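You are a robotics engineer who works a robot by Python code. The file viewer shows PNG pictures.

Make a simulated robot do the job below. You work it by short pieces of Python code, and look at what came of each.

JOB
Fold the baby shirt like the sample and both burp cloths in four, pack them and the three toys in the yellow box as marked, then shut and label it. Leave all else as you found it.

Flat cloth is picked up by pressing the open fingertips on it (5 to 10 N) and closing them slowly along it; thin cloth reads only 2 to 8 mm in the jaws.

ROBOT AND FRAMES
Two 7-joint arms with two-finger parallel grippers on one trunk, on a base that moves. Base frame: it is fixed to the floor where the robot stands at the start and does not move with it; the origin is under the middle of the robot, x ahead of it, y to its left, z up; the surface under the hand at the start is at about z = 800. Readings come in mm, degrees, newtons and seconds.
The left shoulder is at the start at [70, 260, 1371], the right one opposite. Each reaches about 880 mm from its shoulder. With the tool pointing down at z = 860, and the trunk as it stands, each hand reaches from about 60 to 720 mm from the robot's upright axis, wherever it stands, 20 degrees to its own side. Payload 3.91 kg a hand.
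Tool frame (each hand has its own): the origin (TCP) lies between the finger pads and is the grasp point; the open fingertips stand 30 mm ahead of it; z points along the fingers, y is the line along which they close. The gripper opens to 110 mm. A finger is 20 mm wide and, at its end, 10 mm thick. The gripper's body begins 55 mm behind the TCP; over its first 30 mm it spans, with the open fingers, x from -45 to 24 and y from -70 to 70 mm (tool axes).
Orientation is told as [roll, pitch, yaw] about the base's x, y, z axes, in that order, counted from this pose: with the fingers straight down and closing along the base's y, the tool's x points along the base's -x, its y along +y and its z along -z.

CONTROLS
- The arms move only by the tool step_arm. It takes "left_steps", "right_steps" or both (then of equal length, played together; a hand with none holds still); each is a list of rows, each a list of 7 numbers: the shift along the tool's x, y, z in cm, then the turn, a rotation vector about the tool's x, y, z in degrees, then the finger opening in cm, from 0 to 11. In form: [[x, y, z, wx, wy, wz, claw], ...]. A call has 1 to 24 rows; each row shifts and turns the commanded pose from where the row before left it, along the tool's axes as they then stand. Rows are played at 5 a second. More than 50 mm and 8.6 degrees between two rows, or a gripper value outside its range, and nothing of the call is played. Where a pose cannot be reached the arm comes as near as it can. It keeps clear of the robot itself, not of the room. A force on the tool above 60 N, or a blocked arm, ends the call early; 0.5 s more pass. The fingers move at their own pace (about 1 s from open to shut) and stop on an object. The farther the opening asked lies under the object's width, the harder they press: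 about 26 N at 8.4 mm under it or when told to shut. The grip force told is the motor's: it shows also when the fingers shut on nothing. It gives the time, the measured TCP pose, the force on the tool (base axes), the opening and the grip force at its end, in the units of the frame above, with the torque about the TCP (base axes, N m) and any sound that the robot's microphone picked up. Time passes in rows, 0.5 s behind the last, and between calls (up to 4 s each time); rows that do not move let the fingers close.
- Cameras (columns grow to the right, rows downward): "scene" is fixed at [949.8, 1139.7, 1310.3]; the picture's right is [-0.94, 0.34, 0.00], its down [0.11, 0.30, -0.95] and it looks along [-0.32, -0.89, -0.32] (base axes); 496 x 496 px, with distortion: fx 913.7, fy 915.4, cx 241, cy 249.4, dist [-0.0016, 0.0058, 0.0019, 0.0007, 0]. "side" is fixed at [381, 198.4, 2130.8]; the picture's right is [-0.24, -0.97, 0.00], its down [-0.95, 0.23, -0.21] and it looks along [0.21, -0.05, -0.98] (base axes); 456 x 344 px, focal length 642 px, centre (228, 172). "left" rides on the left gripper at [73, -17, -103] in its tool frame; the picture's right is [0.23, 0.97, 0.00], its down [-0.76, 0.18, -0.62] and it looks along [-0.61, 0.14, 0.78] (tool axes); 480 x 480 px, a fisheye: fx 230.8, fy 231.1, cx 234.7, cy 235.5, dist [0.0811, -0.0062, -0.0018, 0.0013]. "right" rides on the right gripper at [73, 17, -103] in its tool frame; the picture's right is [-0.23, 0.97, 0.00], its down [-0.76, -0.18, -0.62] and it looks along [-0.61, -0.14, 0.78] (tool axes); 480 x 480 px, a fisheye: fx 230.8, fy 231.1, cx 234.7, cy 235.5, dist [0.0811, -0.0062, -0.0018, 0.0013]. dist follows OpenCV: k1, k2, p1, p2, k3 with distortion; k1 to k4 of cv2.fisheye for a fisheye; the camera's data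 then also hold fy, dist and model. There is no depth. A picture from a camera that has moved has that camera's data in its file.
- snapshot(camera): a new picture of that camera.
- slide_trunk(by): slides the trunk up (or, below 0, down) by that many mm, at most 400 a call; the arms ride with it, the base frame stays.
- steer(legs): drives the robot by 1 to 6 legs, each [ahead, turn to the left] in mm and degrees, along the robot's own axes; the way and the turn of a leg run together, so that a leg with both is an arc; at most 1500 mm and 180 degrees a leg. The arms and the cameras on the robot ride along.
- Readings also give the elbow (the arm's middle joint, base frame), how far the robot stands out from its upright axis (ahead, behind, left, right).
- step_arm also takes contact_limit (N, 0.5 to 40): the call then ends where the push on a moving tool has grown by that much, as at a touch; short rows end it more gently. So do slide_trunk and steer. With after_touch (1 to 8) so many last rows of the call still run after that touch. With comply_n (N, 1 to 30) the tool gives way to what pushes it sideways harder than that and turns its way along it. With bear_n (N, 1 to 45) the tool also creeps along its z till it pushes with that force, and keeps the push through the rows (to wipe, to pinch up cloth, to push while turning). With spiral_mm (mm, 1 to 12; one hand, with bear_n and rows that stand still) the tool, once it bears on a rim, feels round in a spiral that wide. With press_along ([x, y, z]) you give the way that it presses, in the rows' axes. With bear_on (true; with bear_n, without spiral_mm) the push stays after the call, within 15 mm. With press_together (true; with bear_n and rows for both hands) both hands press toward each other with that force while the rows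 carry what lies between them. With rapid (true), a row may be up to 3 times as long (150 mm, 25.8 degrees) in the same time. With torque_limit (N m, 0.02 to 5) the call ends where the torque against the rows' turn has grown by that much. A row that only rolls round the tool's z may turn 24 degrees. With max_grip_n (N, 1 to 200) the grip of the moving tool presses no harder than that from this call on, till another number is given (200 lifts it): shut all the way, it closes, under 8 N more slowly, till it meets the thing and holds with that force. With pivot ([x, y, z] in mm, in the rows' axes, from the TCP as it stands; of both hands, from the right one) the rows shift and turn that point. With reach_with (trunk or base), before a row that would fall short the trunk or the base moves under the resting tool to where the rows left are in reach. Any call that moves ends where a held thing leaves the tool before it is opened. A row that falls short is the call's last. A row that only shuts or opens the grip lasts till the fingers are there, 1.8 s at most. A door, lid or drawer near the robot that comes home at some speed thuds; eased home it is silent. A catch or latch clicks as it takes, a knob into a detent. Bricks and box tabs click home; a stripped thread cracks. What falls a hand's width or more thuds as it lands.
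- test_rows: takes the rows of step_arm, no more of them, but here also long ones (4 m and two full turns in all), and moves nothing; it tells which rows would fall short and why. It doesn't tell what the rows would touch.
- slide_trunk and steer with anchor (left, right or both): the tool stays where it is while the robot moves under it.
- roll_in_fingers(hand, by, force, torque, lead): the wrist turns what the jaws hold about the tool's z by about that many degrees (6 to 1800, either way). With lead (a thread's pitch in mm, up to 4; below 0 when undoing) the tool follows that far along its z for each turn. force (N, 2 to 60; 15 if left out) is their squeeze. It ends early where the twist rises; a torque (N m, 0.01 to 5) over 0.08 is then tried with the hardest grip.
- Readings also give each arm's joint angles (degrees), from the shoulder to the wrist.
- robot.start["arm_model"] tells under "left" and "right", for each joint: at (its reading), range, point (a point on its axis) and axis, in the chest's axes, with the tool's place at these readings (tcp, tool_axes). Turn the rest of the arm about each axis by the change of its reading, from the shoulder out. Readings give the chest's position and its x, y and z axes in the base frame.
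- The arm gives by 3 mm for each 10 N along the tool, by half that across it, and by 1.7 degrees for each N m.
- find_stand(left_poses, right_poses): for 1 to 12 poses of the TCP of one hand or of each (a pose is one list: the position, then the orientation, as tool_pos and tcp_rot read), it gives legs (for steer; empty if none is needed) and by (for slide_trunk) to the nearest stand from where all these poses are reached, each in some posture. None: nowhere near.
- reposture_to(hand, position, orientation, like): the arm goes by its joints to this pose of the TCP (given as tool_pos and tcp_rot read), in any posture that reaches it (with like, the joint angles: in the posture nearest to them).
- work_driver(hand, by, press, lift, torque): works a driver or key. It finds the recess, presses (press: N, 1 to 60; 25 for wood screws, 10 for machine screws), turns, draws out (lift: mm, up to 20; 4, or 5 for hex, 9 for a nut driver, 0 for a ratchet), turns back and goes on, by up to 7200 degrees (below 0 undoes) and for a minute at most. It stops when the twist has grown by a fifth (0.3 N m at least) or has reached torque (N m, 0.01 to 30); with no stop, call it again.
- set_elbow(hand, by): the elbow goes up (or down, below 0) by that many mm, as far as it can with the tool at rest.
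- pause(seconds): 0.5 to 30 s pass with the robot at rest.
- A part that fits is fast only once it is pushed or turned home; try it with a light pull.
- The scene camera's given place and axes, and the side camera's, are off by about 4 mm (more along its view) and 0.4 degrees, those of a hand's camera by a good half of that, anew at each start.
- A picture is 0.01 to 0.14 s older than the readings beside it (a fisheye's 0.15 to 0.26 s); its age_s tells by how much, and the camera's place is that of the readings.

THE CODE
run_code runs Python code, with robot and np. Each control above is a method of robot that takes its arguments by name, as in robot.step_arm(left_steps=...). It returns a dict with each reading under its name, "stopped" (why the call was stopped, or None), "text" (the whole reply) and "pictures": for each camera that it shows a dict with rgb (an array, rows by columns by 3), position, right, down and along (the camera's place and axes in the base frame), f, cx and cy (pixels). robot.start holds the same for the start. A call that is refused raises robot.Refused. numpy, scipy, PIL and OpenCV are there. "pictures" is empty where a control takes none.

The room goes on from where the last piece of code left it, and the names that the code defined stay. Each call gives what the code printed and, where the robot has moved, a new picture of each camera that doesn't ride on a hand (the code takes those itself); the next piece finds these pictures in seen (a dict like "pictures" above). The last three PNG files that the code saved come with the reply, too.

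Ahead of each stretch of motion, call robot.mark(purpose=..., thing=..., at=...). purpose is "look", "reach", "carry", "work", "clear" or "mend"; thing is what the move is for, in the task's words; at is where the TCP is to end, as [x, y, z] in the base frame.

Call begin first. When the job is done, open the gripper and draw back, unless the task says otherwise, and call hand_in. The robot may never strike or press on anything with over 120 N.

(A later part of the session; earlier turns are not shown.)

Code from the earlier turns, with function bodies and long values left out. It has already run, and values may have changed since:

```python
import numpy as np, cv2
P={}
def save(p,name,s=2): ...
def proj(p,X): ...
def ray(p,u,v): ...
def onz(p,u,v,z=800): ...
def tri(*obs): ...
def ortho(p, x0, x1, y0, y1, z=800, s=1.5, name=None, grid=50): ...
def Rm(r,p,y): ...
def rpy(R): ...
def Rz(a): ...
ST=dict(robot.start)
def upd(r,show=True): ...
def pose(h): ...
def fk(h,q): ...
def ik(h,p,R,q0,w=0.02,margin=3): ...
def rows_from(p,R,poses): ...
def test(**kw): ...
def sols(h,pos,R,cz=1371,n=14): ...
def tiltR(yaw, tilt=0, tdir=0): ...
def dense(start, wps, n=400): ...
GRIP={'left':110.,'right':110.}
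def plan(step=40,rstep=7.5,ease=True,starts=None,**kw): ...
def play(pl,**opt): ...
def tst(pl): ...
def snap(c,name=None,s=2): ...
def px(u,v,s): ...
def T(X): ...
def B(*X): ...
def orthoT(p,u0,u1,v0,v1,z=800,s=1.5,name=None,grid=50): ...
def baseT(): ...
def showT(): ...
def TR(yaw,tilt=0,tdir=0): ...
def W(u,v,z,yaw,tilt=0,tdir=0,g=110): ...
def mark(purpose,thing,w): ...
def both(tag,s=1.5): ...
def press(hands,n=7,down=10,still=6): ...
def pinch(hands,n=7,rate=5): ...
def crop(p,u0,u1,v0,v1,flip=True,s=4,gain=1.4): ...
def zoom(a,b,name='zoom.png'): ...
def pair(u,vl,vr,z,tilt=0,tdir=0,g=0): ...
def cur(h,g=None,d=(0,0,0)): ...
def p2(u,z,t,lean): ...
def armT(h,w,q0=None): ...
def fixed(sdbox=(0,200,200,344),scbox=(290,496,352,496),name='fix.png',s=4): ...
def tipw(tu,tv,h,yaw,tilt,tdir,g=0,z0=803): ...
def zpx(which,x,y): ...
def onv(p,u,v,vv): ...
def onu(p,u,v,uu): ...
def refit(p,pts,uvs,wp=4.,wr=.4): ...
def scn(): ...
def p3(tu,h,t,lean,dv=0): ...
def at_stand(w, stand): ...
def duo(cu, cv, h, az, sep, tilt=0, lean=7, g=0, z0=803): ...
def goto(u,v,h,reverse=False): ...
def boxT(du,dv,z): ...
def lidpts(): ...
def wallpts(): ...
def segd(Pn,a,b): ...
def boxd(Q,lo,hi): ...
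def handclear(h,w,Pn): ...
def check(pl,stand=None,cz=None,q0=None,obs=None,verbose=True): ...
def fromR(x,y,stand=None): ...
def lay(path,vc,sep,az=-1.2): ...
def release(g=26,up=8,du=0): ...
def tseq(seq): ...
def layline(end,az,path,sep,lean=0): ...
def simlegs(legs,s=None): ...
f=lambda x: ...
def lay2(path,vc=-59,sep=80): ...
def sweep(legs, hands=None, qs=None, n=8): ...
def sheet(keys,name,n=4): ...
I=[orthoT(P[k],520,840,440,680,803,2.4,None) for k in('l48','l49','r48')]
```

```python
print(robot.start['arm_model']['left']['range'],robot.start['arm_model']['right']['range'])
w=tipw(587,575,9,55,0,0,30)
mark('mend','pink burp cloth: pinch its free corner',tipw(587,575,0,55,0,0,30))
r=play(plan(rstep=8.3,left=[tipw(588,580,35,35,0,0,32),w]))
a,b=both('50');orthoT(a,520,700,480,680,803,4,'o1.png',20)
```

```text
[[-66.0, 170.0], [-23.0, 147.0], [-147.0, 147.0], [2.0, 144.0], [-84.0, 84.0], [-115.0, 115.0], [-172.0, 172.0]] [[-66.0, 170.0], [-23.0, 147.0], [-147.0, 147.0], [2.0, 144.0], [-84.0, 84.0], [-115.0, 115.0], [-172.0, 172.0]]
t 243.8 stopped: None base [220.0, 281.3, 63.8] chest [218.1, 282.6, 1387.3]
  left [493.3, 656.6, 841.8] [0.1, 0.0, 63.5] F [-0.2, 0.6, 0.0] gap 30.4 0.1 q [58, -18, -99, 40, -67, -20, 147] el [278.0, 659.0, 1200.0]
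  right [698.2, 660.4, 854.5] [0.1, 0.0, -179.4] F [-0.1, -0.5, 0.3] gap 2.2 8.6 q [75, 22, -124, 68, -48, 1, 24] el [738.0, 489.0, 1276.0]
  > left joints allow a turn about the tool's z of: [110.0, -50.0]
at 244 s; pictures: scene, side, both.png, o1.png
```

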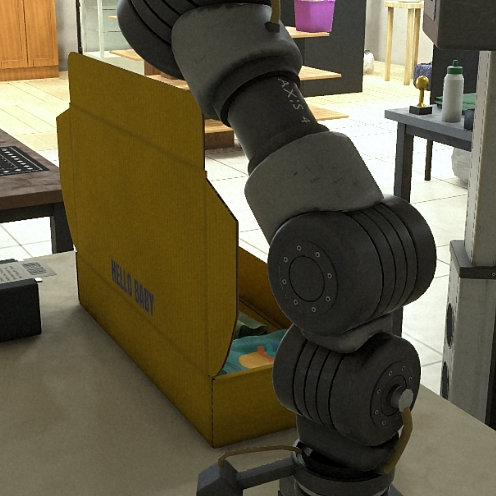

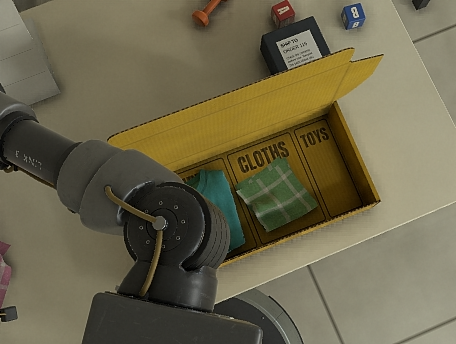

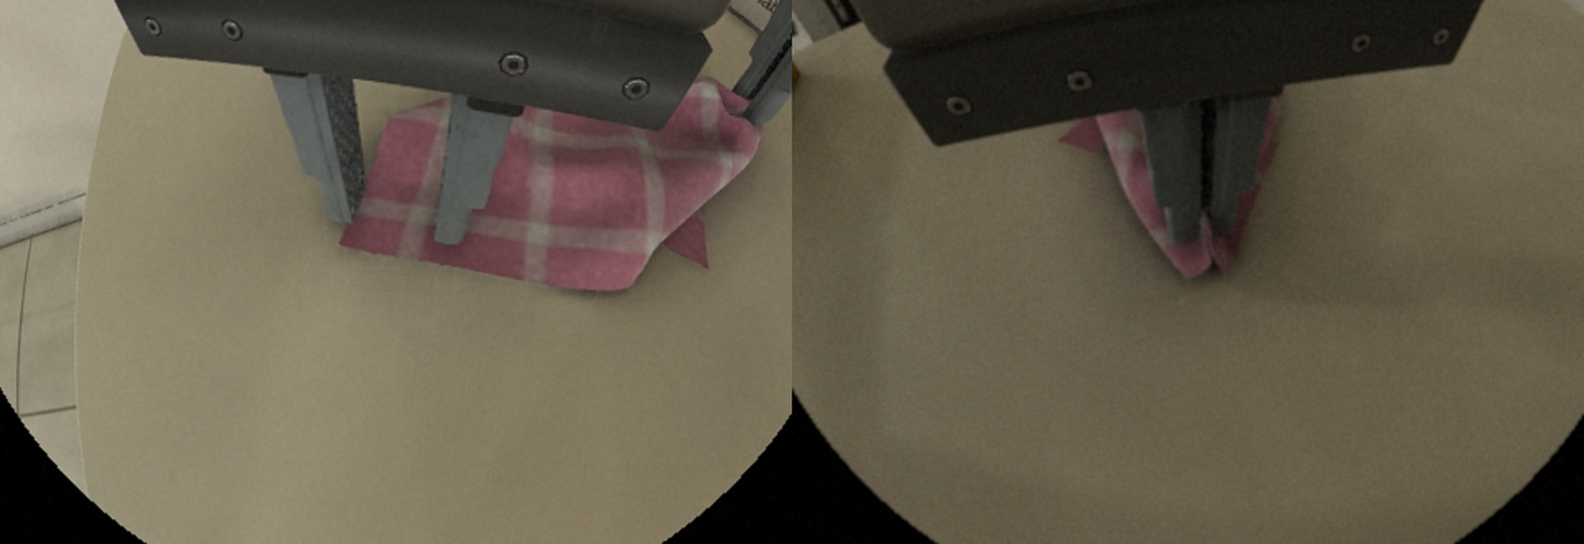

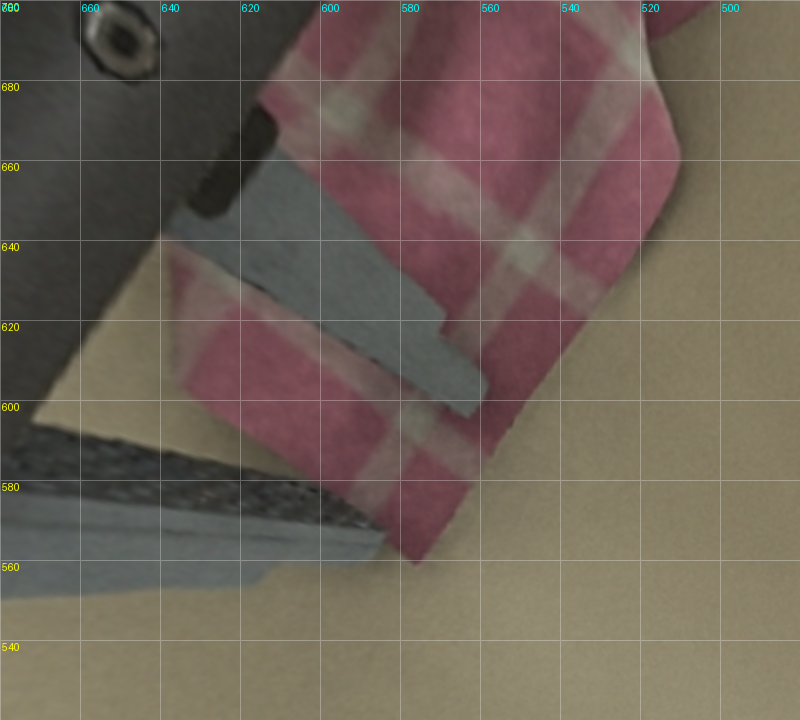

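```python
def press(hands,n=7,down=10,still=6,dxy=None):
    dxy=dxy or {}
    a={h+'_steps':[[dxy.get(h,(0,0))[0]/10,dxy.get(h,(0,0))[1]/10,down/10,0,0,0,GRIP[h]/10]]+[[0,0,0,0,0,0,GRIP[h]/10]]*still for h in hands}
    return upd(robot.step_arm(**a,bear_n=n,bear_on=True))
def pinch(hands,n=7,rate=5,last=13):
    g0=max(GRIP[h] for h in hands);k=int(np.ceil((g0-last)/rate))
    a={h+'_steps':[[0,0,0,0,0,0,(GRIP[h]+(last-GRIP[h])*(i+1)/k)/10] for i in range(k)]+[[0]*7]*3 for h in hands}
    r=upd(robot.step_arm(**a,bear_n=n))
    for h in hands: GRIP[h]=0.
    return r
r=press(['left'],7,10,5,{'left':(0,-2)})
r=pinch(['left'],7,4.5)
r=play(plan(step=8,left=[cur('left',0,(0,0,16))]))
a,b=both('51')
```

```text
t 245.1 stopped: None base [220.0, 281.3, 63.8] chest [217.5, 281.9, 1387.3]
  left [495.7, 655.9, 831.6] [0.0, 0.0, 63.5] F [-1.2, 1.0, 7.6] gap 30.1 0.1 q [57, -20, -100, 36, -66, -19, 144] el [283.0, 648.0, 1196.0]
  right [697.8, 660.0, 854.9] [0.1, 0.0, -179.4] F [-0.2, -0.4, 0.0] gap 2.2 9.2 q [75, 22, -124, 68, -48, 1, 24] el [738.0, 489.0, 1276.0]
  > left joints allow a turn about the tool's z of: [60.0, -50.0]
t 247.9 stopped: None base [220.0, 281.3, 63.8] chest [217.8, 282.0, 1387.3]
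  left [496.0, 655.7, 831.7] [0.2, 0.0, 63.4] F [-1.0, 1.0, 6.9] gap 2.0 25.9 q [57, -20, -100, 35, -66, -19, 144] el [285.0, 646.0, 1196.0]
  right [698.0, 660.1, 854.8] [0.1, 0.0, -179.4] F [-0.3, -0.4, 0.0] gap 2.2 8.8 q [75, 22, -124, 68, -48, 1, 24] el [738.0, 489.0, 1276.0]
  > left joints allow a turn about the tool's z of: [60.0, -50.0]
t 248.8 stopped: None base [220.0, 281.3, 63.8] chest [218.2, 282.2, 1387.3]
  left [495.2, 656.2, 845.7] [0.3, 0.0, 63.4] F [0.3, 0.5, -0.1] gap 2.0 26.1 q [58, -19, -99, 40, -68, -20, 146] el [280.0, 657.9, 1201.0]
  right [698.3, 660.2, 854.8] [0.1, 0.0, -179.4] F [-0.2, -0.4, -0.1] gap 2.2 9.1 q [75, 22, -124, 68, -48, 1, 24] el [738.0, 489.0, 1277.0]
  > left joints allow a turn about the tool's z of: [120.0, -50.0]
at 249 s; pictures: scene, side, both.png
```

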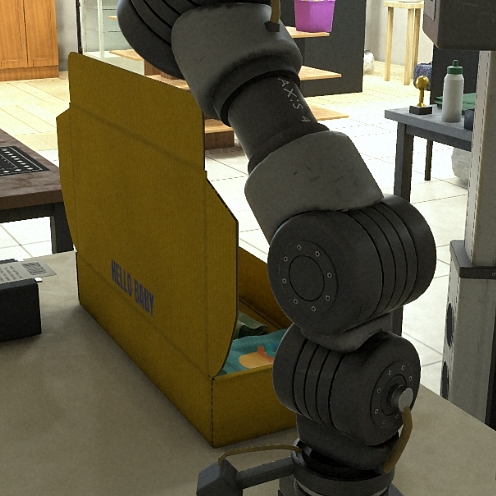

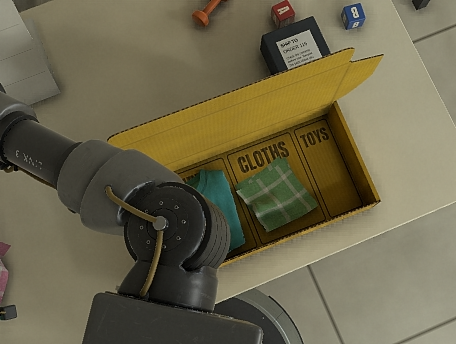

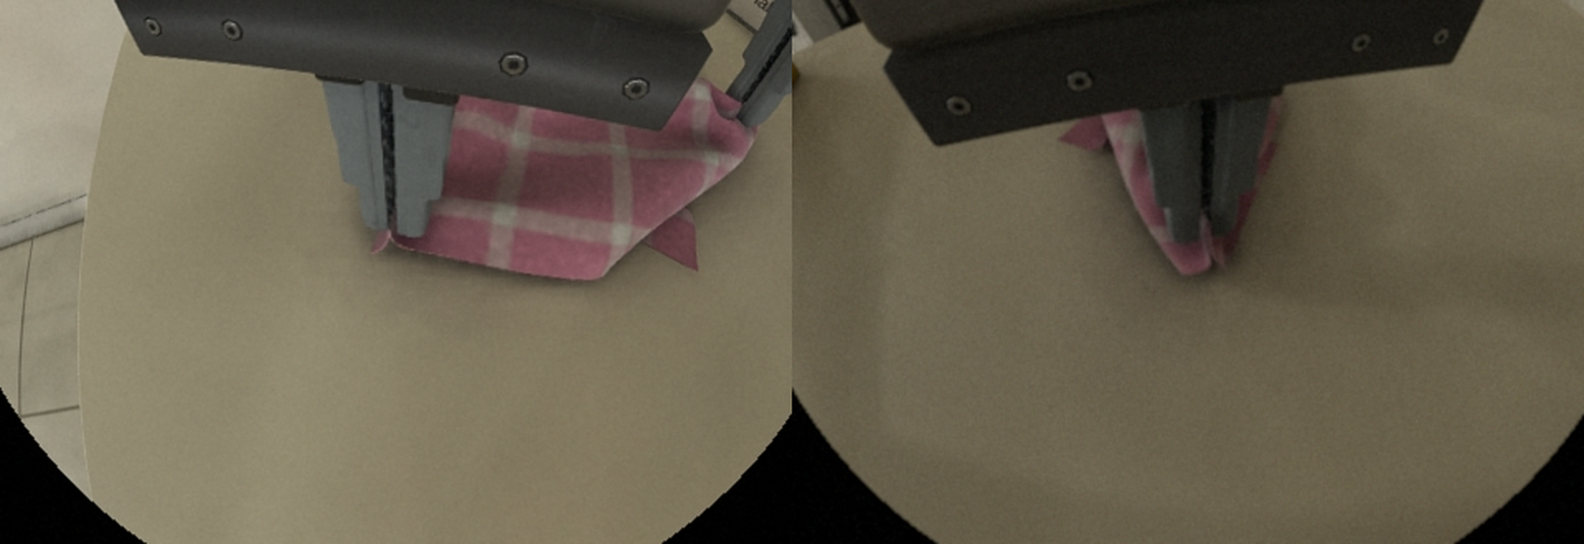

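```python
wl=tipw(562,655,55,-45,0,0,0);wr=tipw(765,625,25,165,0,0,0)
pl=plan(rstep=8,left=[tipw(585,605,70,5,0,0,0),wl],right=[tipw(775,585,70,168,0,0,0),wr])
check(pl);r=tst(pl)
if 'every row' in r['text']:
    mark('mend','pink burp cloth: uncover its second corner',wl)
    r=play(pl);a,b=both('52');orthoT(snap('side'),520,860,400,700,803,2.5,'o1.png',20)
```

```text
left err 0 {'lid': (252, 'body', 0), 'walls': (265, 'cam', 0)} q [74, -10, -119, 59, -60, 0, 62] elbow [ 362.  686. 1273.]
right err 0 {'lid': (118, 'upper', 0), 'walls': (272, 'body', 0)} q [73, 8, -124, 47, -52, 10, 28] elbow [ 738.  432. 1260.]
rows 14 every row is in reach
t 252.0 stopped: None base [220.0, 281.3, 63.8] chest [218.3, 282.6, 1386.8]
  left [456.2, 732.6, 887.4] [0.0, -0.2, -36.4] F [0.5, 0.3, 0.1] gap 2.0 26.2 q [74, -10, -119, 58, -59, 0, 62] el [253.0, 732.0, 1273.0]
  right [661.3, 733.6, 857.9] [-0.1, 0.0, 174.1] F [-0.6, -0.3, 0.1] gap 2.2 9.2 q [73, 9, -122, 47, -53, 9, 27] el [666.0, 538.0, 1259.0]
  > left joints allow a turn about the tool's z of: [250.0, -170.0]
  > right joints allow a turn about the tool's z of: [350.0, -210.0]
at 252 s; pictures: scene, side, both.png, o1.png
```

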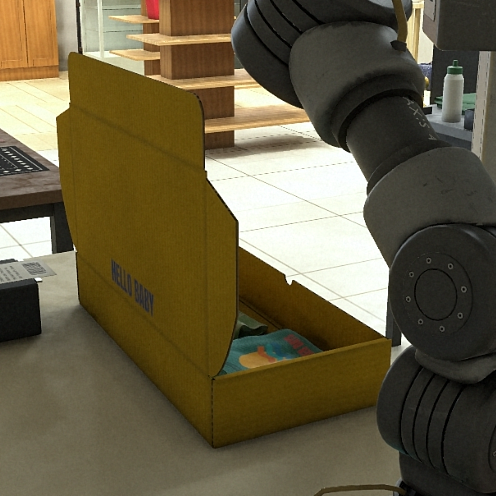

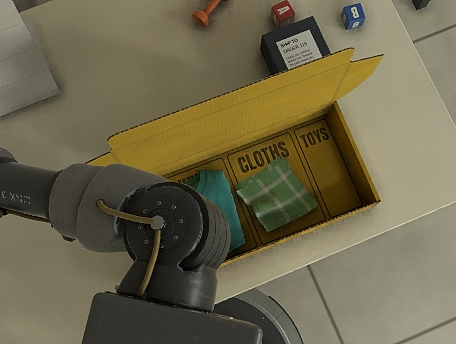

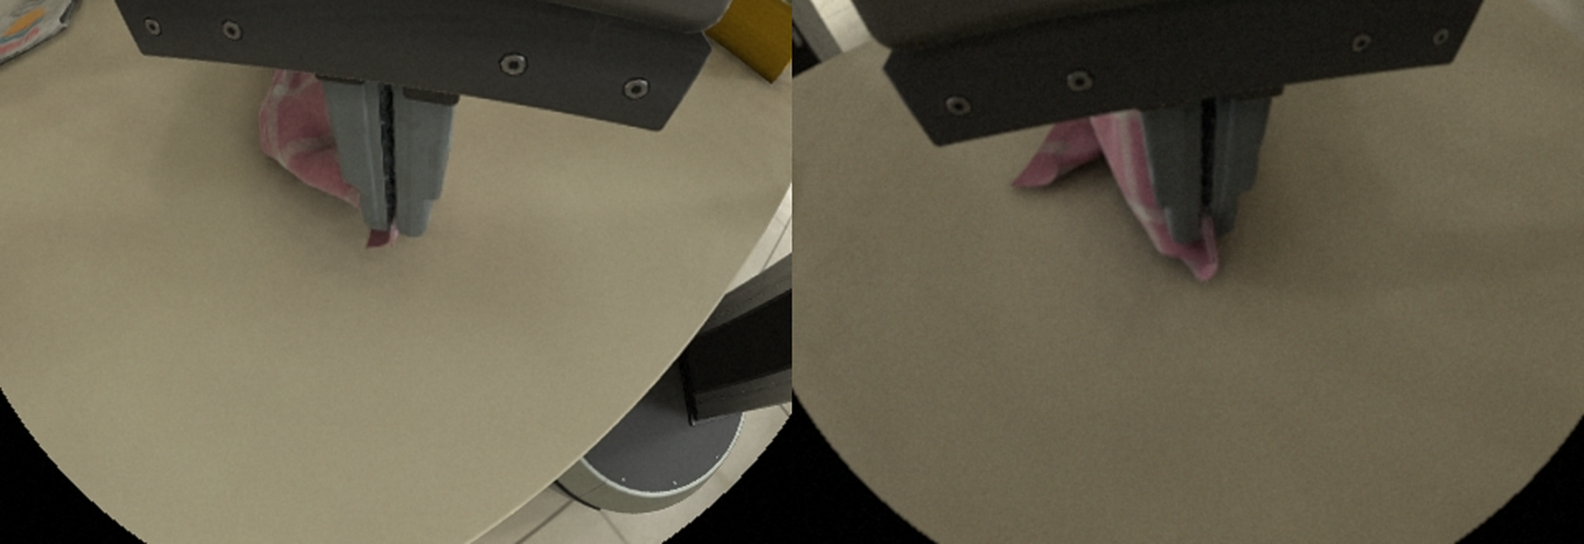

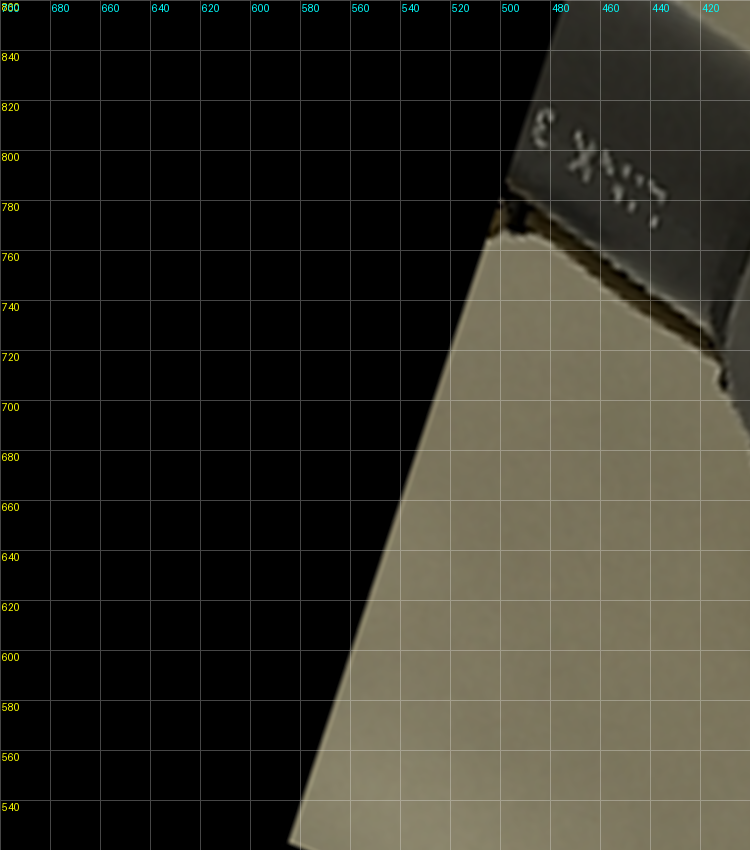

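```python
orthoT(b,620,840,500,700,803,4.5,'o1.png',20)
save(b['rgb'][120:300,170:380][::-1,::-1],'o2.png',5)
```

```text
at 252 s; pictures: o1.png, o2.png
```

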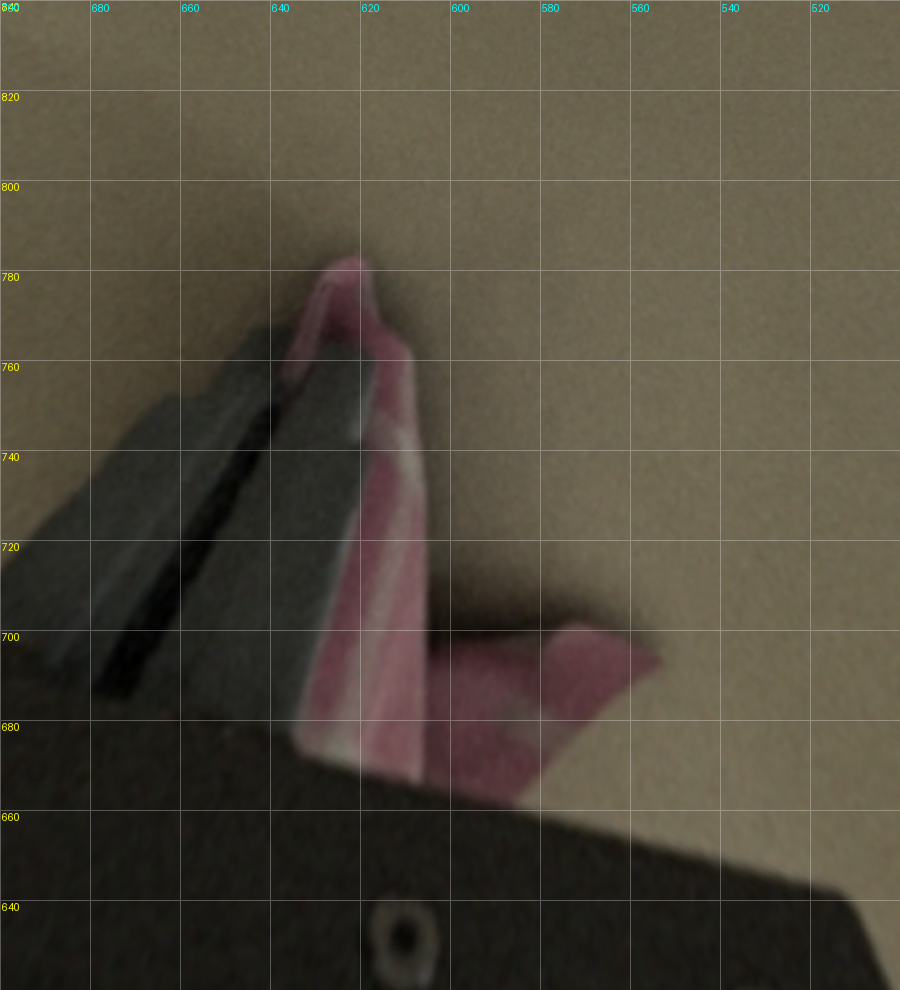

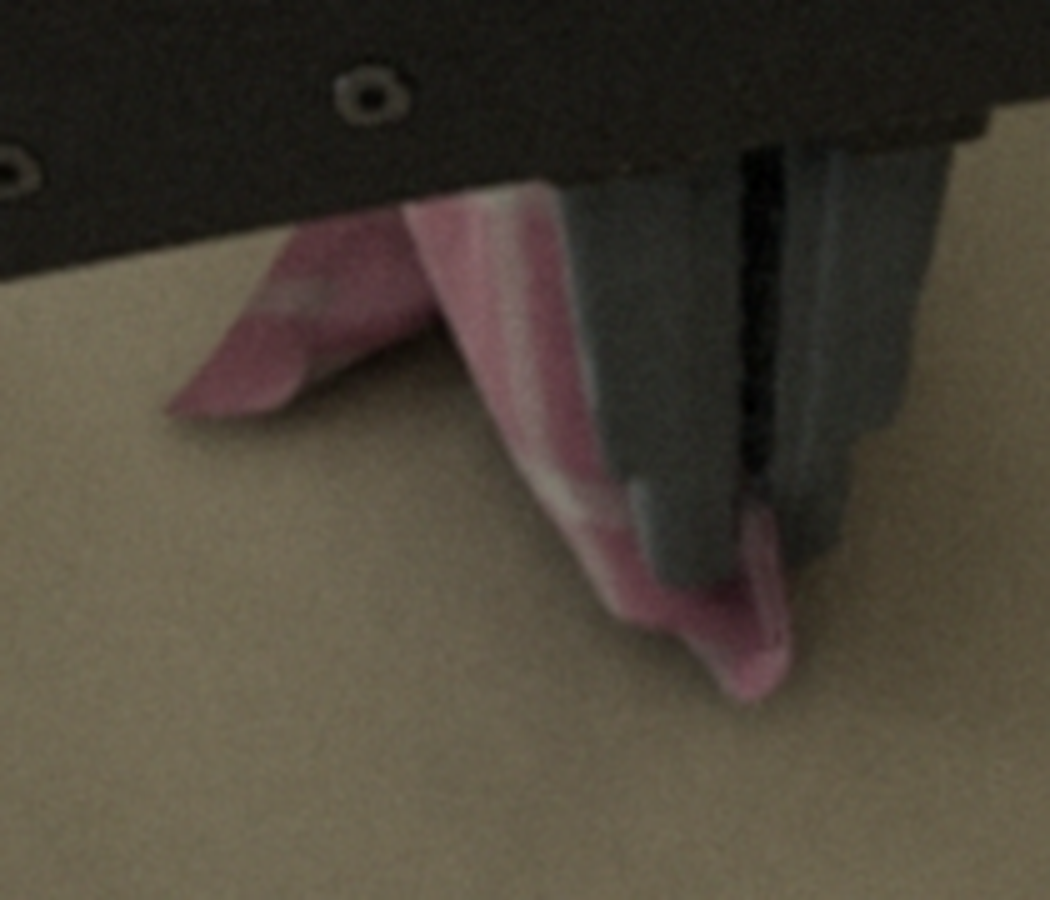

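```python
w=tipw(712,535,70,140,0,0,30)
pl=plan(step=30,right=[cur('right',16,(0,0,0)),cur('right',30,(8,0,12)),tipw(765,600,65,158,0,0,30),w])
pl['right']=[cur('right',14),cur('right',26),cur('right',30,(3,0,4))]+plan(starts={'right':cur('right',30,(3,0,4))},right=[tipw(770,605,62,160,0,0,30),w])['right']
check(pl)
mark('mend','pink burp cloth: reach its second corner',w)
r=play(pl);a,b=both('53');orthoT(b,560,840,480,720,803,3.6,'o1.png',20)
```

```text
right err 0 {'lid': (115, 'upper', 7), 'walls': (261, 'body', 7)} q [75, 24, -112, 87, -61, -12, 68] elbow [ 815.  359. 1285.]
t 254.4 stopped: None base [220.0, 281.3, 63.8] chest [218.3, 282.4, 1387.7]
  left [456.4, 732.6, 887.2] [-0.1, -0.2, -36.2] F [-0.1, 0.2, 0.2] gap 2.0 26.1 q [74, -10, -120, 58, -59, 0, 62] el [253.0, 731.0, 1273.0]
  right [622.1, 636.2, 903.1] [-0.1, 0.2, 148.4] F [-0.3, -0.7, 0.0] gap 29.5 0.0 q [75, 25, -111, 88, -62, -13, 68] el [751.0, 478.0, 1283.0]
  > right joints allow a turn about the tool's z of: [110.0, -250.0]
at 254 s; pictures: scene, side, both.png, o1.png
```

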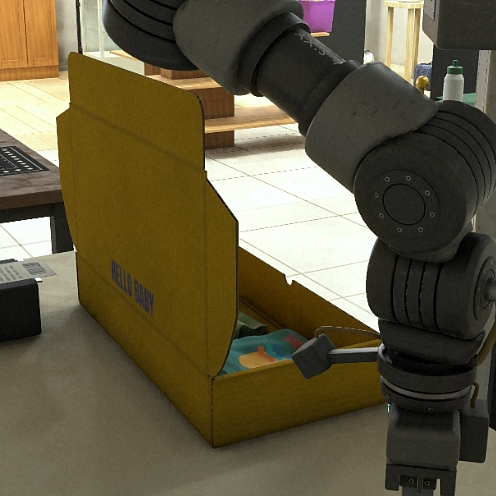

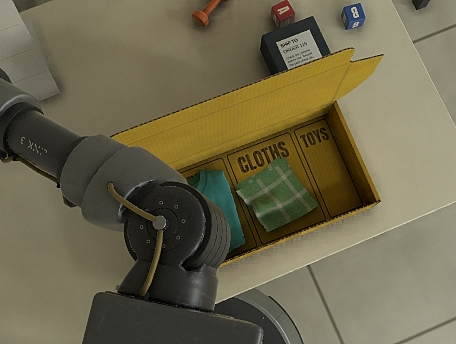

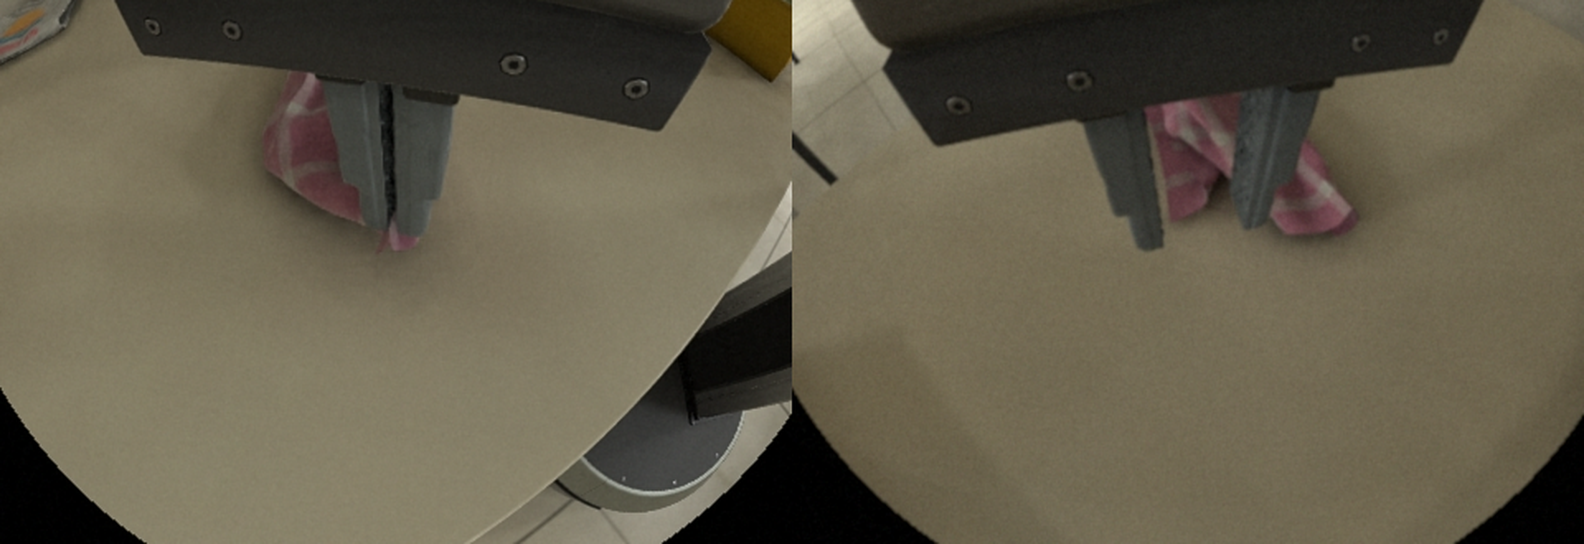

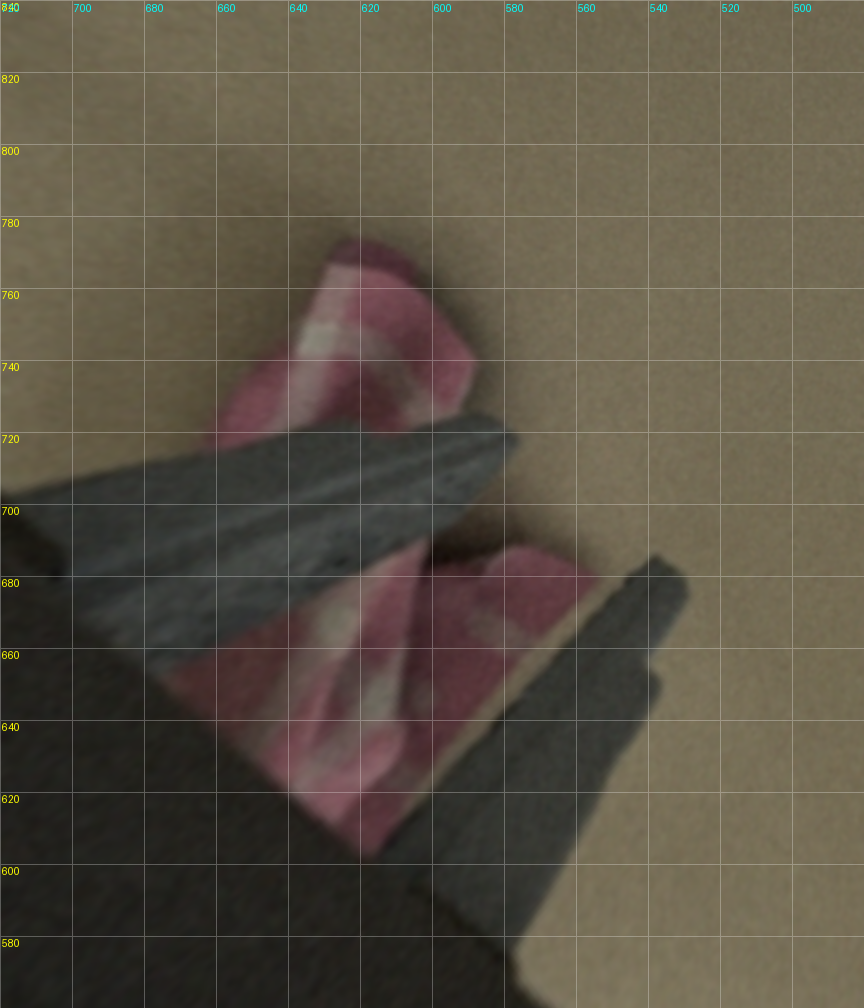

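```python
im=b['rgb'][170:290,160:280][::-1,::-1].astype(float)
im=np.clip((im/255)**0.8*400,0,255).astype(np.uint8)
ims=[im]
# average a few pictures to cut the grain
acc=np.mean([snap('right')['rgb'].astype(float) for i in range(6)],0)
im2=np.clip((acc[170:290,160:280][::-1,::-1]/255)**0.8*400,0,255).astype(np.uint8)
save(im2,'o2.png',9)
```

```text
at 254 s; pictures: o2.png
```

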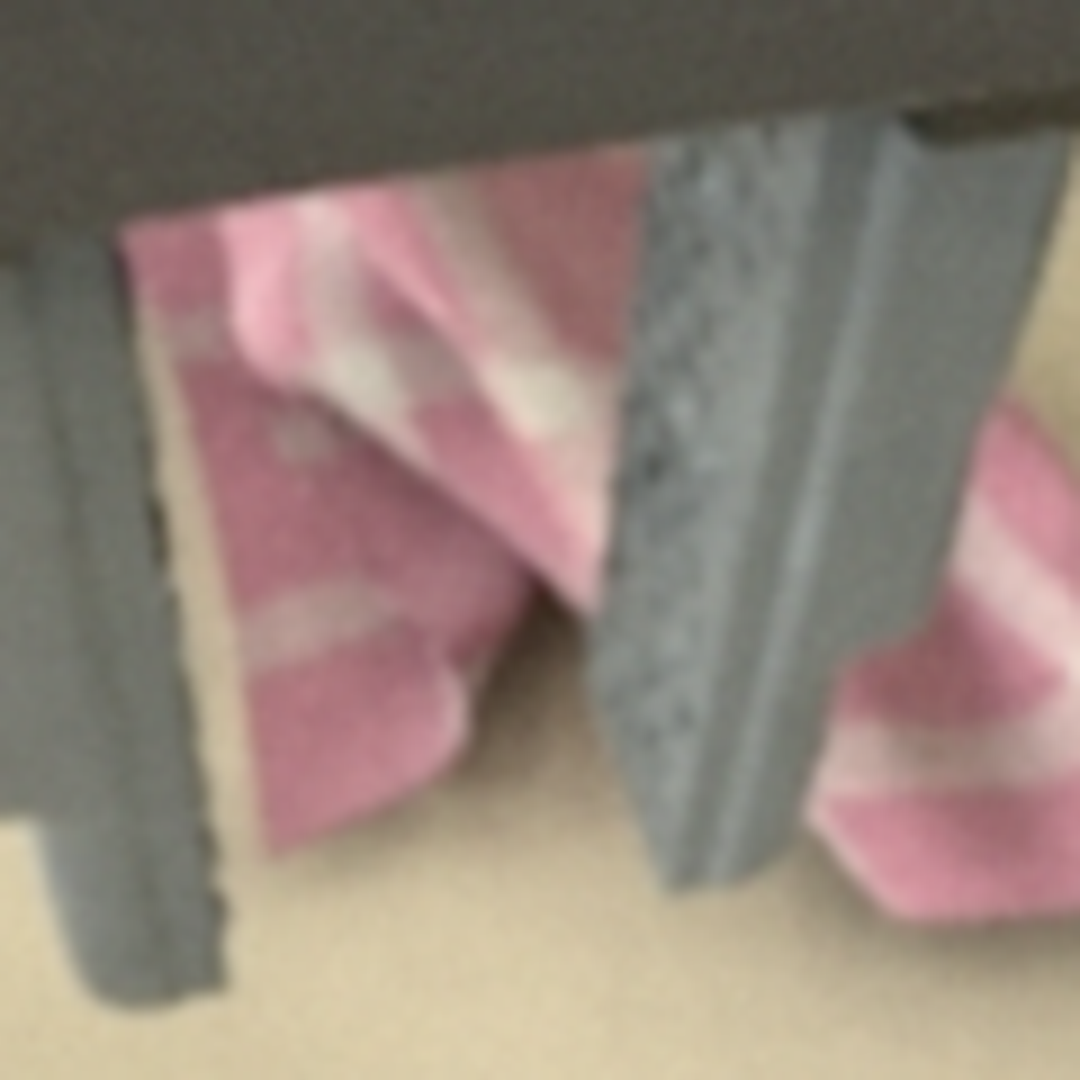

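```python
wr=tipw(668,562,32,52,0,0,28);wl=tipw(540,674,45,-42,0,0,0)
pl=plan(rstep=8.3,right=[wr],left=[wl])
q=check(pl);r=tst(pl)
if 'every row' in r['text']:
    mark('mend','pink burp cloth: reach its second corner',wr)
    r=play(pl);a,b=both('54');orthoT(b,560,800,480,720,803,4,'o1.png',20)
```

```text
right err 0 {'lid': (82, 'upper', 11), 'walls': (246, 'cam', 3)} q [62, 18, -95, 76, -70, -22, 148] elbow [ 773.  369. 1214.]
left err 0 {'lid': (343, 'wrist', 0), 'walls': (372, 'body', 0)} q [74, -6, -119, 61, -58, -2, 64] elbow [ 343.  704. 1268.]
rows 12 every row is in reach
t 257.3 stopped: None base [220.0, 281.3, 63.8] chest [218.3, 282.5, 1388.3]
  left [431.9, 747.5, 878.3] [-0.1, -0.2, -33.5] F [0.0, 0.4, 0.0] gap 2.0 26.3 q [73, -6, -119, 61, -58, -2, 63] el [231.0, 747.0, 1268.0]
  right [575.1, 657.1, 865.0] [0.2, 0.3, 61.0] F [0.0, -0.6, 0.1] gap 29.5 0.0 q [62, 19, -96, 76, -69, -22, 148] el [708.0, 483.0, 1215.0]
  > left joints allow a turn about the tool's z of: [250.0, -180.0]
  > right joints allow a turn about the tool's z of: [30.0, -340.0]
at 257 s; pictures: scene, side, both.png, o1.png
```

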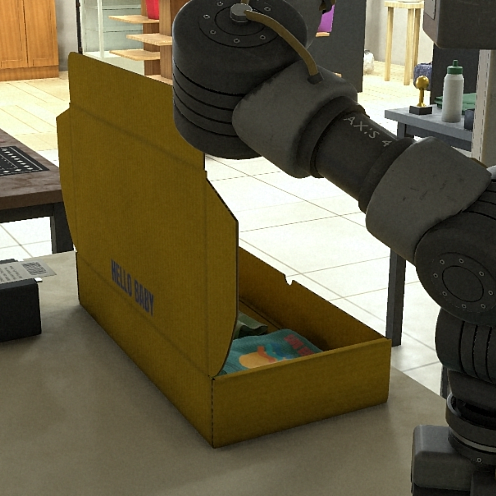

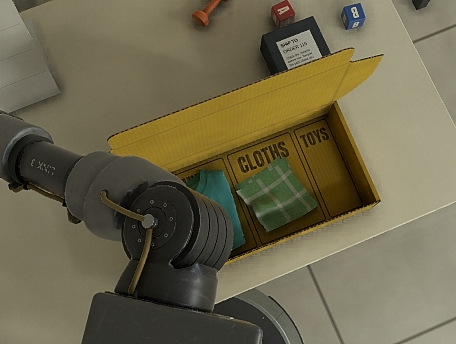

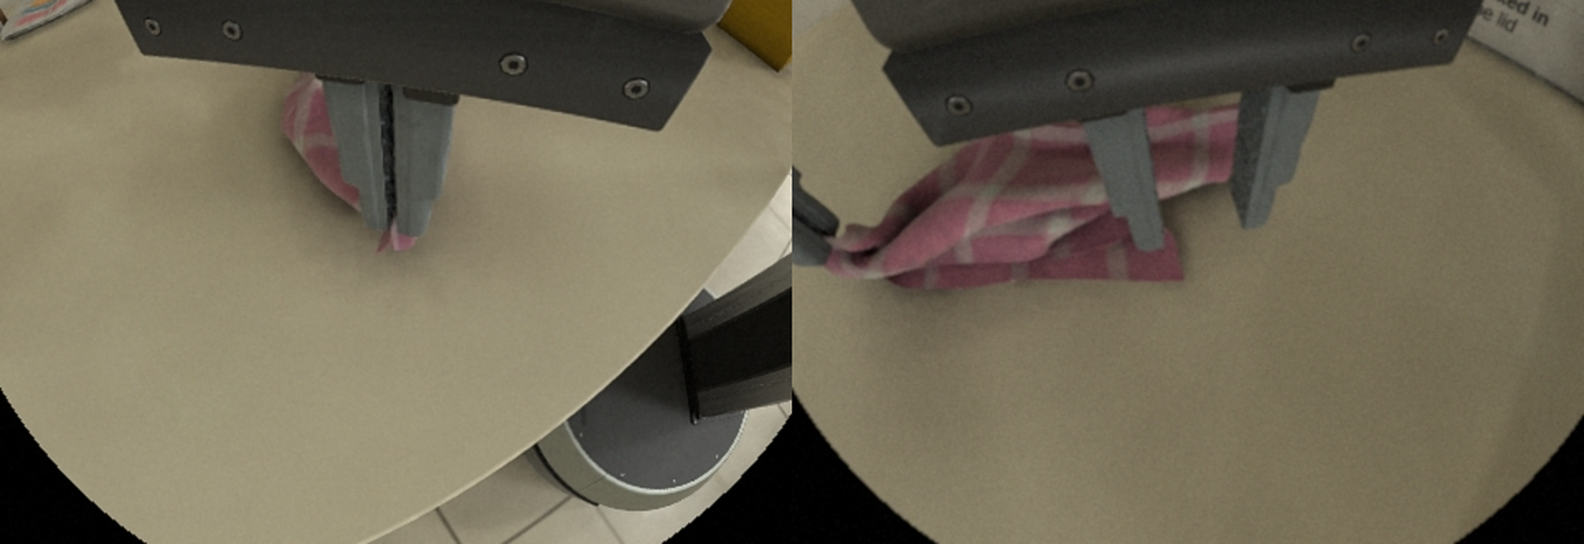

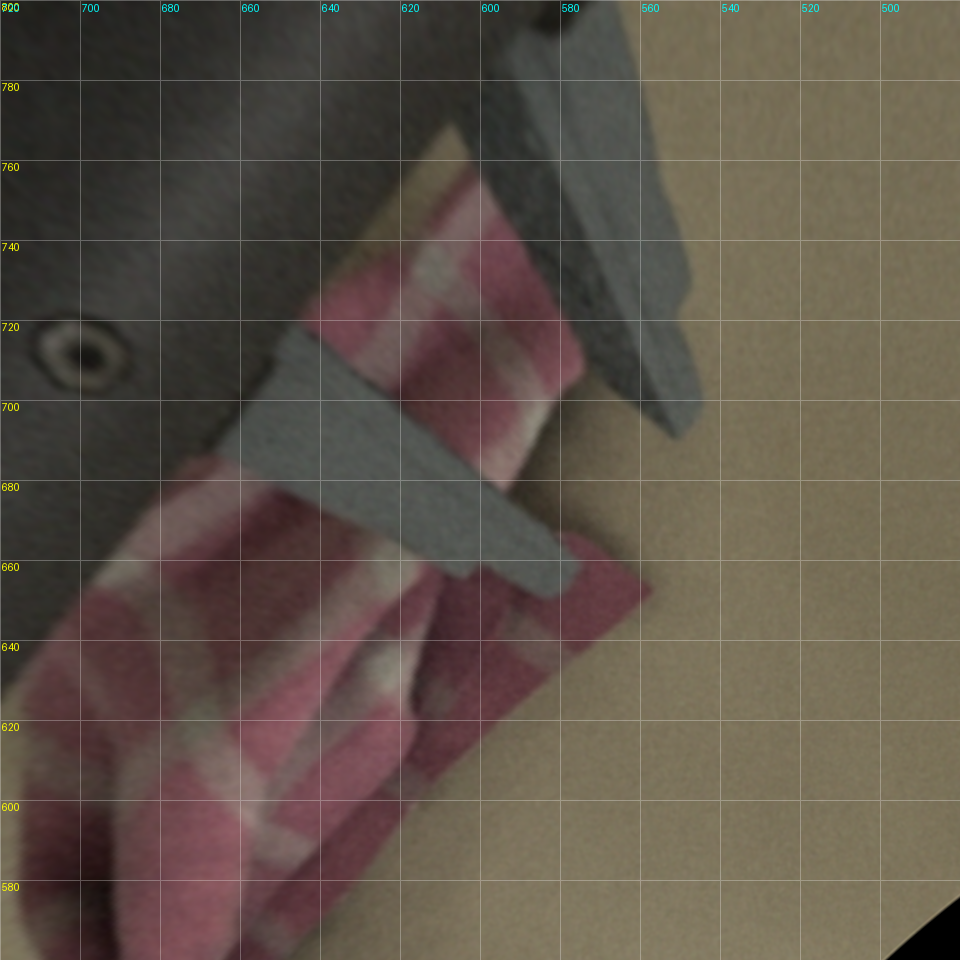

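```python
def avg(c,n=5):
    ps=[snap(c) for i in range(n)];p=dict(ps[-1]);p['rgb']=np.mean([q['rgb'].astype(float) for q in ps],0).astype(np.uint8);return p
def bright(im,k=400,g=.8): return np.clip((im.astype(float)/255)**g*k,0,255).astype(np.uint8)
bb=avg('right')
save(bright(bb['rgb'][140:230,220:350][::-1,::-1]),'o2.png',10)
```

```text
at 257 s; pictures: o2.png
```

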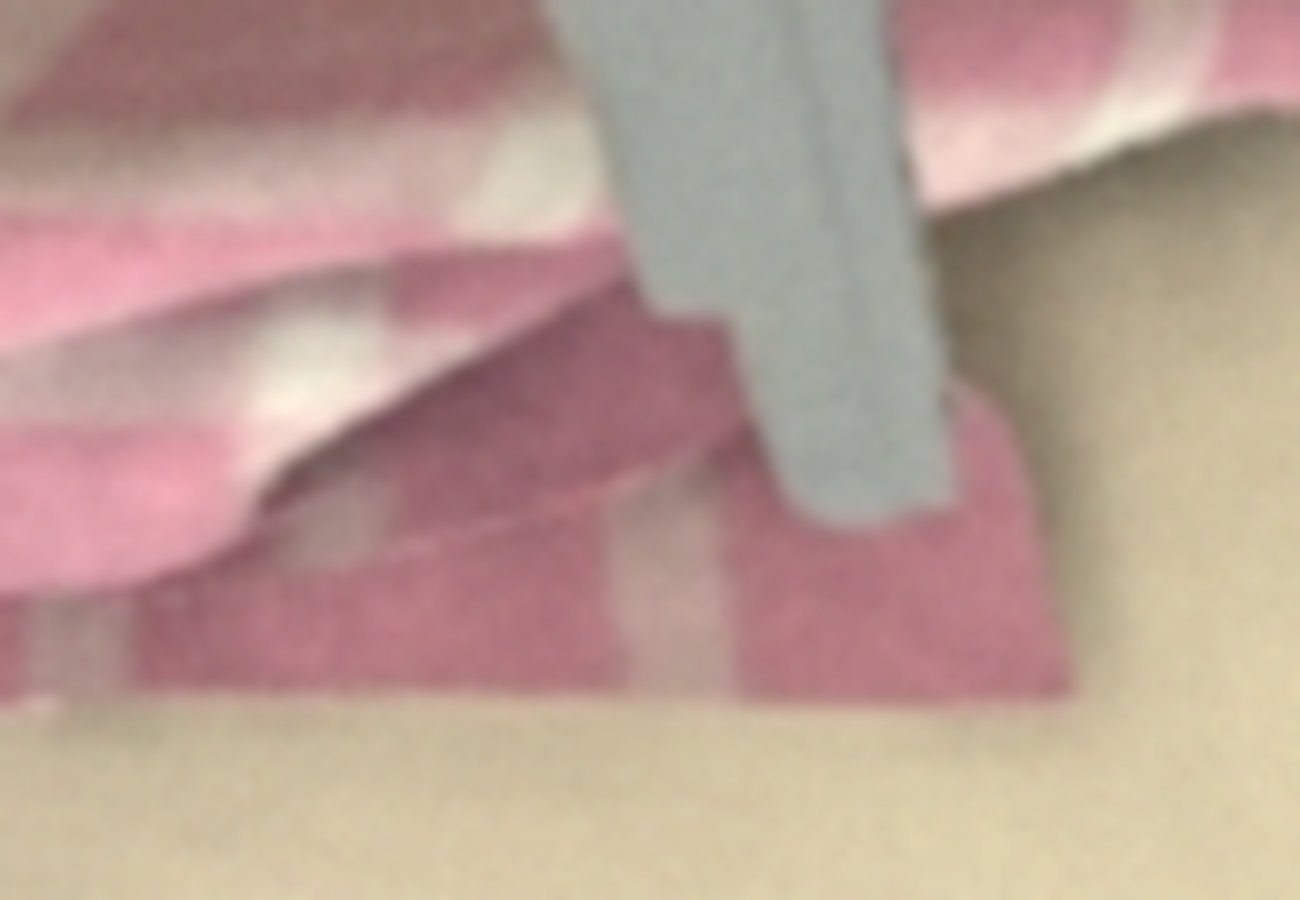

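```python
w=tipw(641.6,576.4,8,42,0,0,26)
pl=plan(step=25,right=[tipw(643,574,18,43,0,0,26),w]);check(pl)
mark('mend','pink burp cloth: pinch its second corner',w)
r=play(pl)
r=press(['right'],7,9,5)
a,b=both('55')
save(bright(b['rgb'][140:260,170:330][::-1,::-1]),'o2.png',7)
```

```text
right err 0 {'lid': (86, 'upper', 1), 'walls': (282, 'elbow', 1)} q [59, 13, -95, 70, -68, -24, 156] elbow [ 744.  384. 1195.]
t 258.2 stopped: None base [220.0, 281.3, 63.8] chest [218.5, 282.5, 1388.3]
  left [431.9, 747.6, 878.3] [-0.1, -0.2, -33.5] F [0.3, 0.7, 0.5] gap 2.0 25.6 q [73, -6, -119, 61, -58, -2, 63] el [231.0, 747.0, 1268.0]
  right [548.0, 666.1, 840.5] [0.0, 0.0, 50.3] F [0.1, -0.4, 0.1] gap 26.4 0.0 q [59, 14, -94, 70, -68, -24, 156] el [679.0, 491.0, 1194.0]
  > right joints allow a turn about the tool's z of: [30.0, -350.0]
t 260.0 stopped: None base [220.0, 281.3, 63.8] chest [217.7, 281.8, 1388.4]
  left [431.5, 747.3, 878.7] [-0.1, -0.2, -33.5] F [0.0, 0.3, 0.0] gap 2.0 26.5 q [73, -6, -119, 61, -59, -2, 63] el [231.0, 747.0, 1268.0]
  right [547.5, 666.6, 831.2] [0.2, -0.3, 50.6] F [0.1, -1.9, 8.9] gap 24.0 0.8 q [58, 14, -94, 69, -66, -24, 154] el [675.0, 490.0, 1189.0]
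  > right joints allow a turn about the tool's z of: [190.0, -350.0]
at 260 s; pictures: scene, side, both.png, o2.png
```

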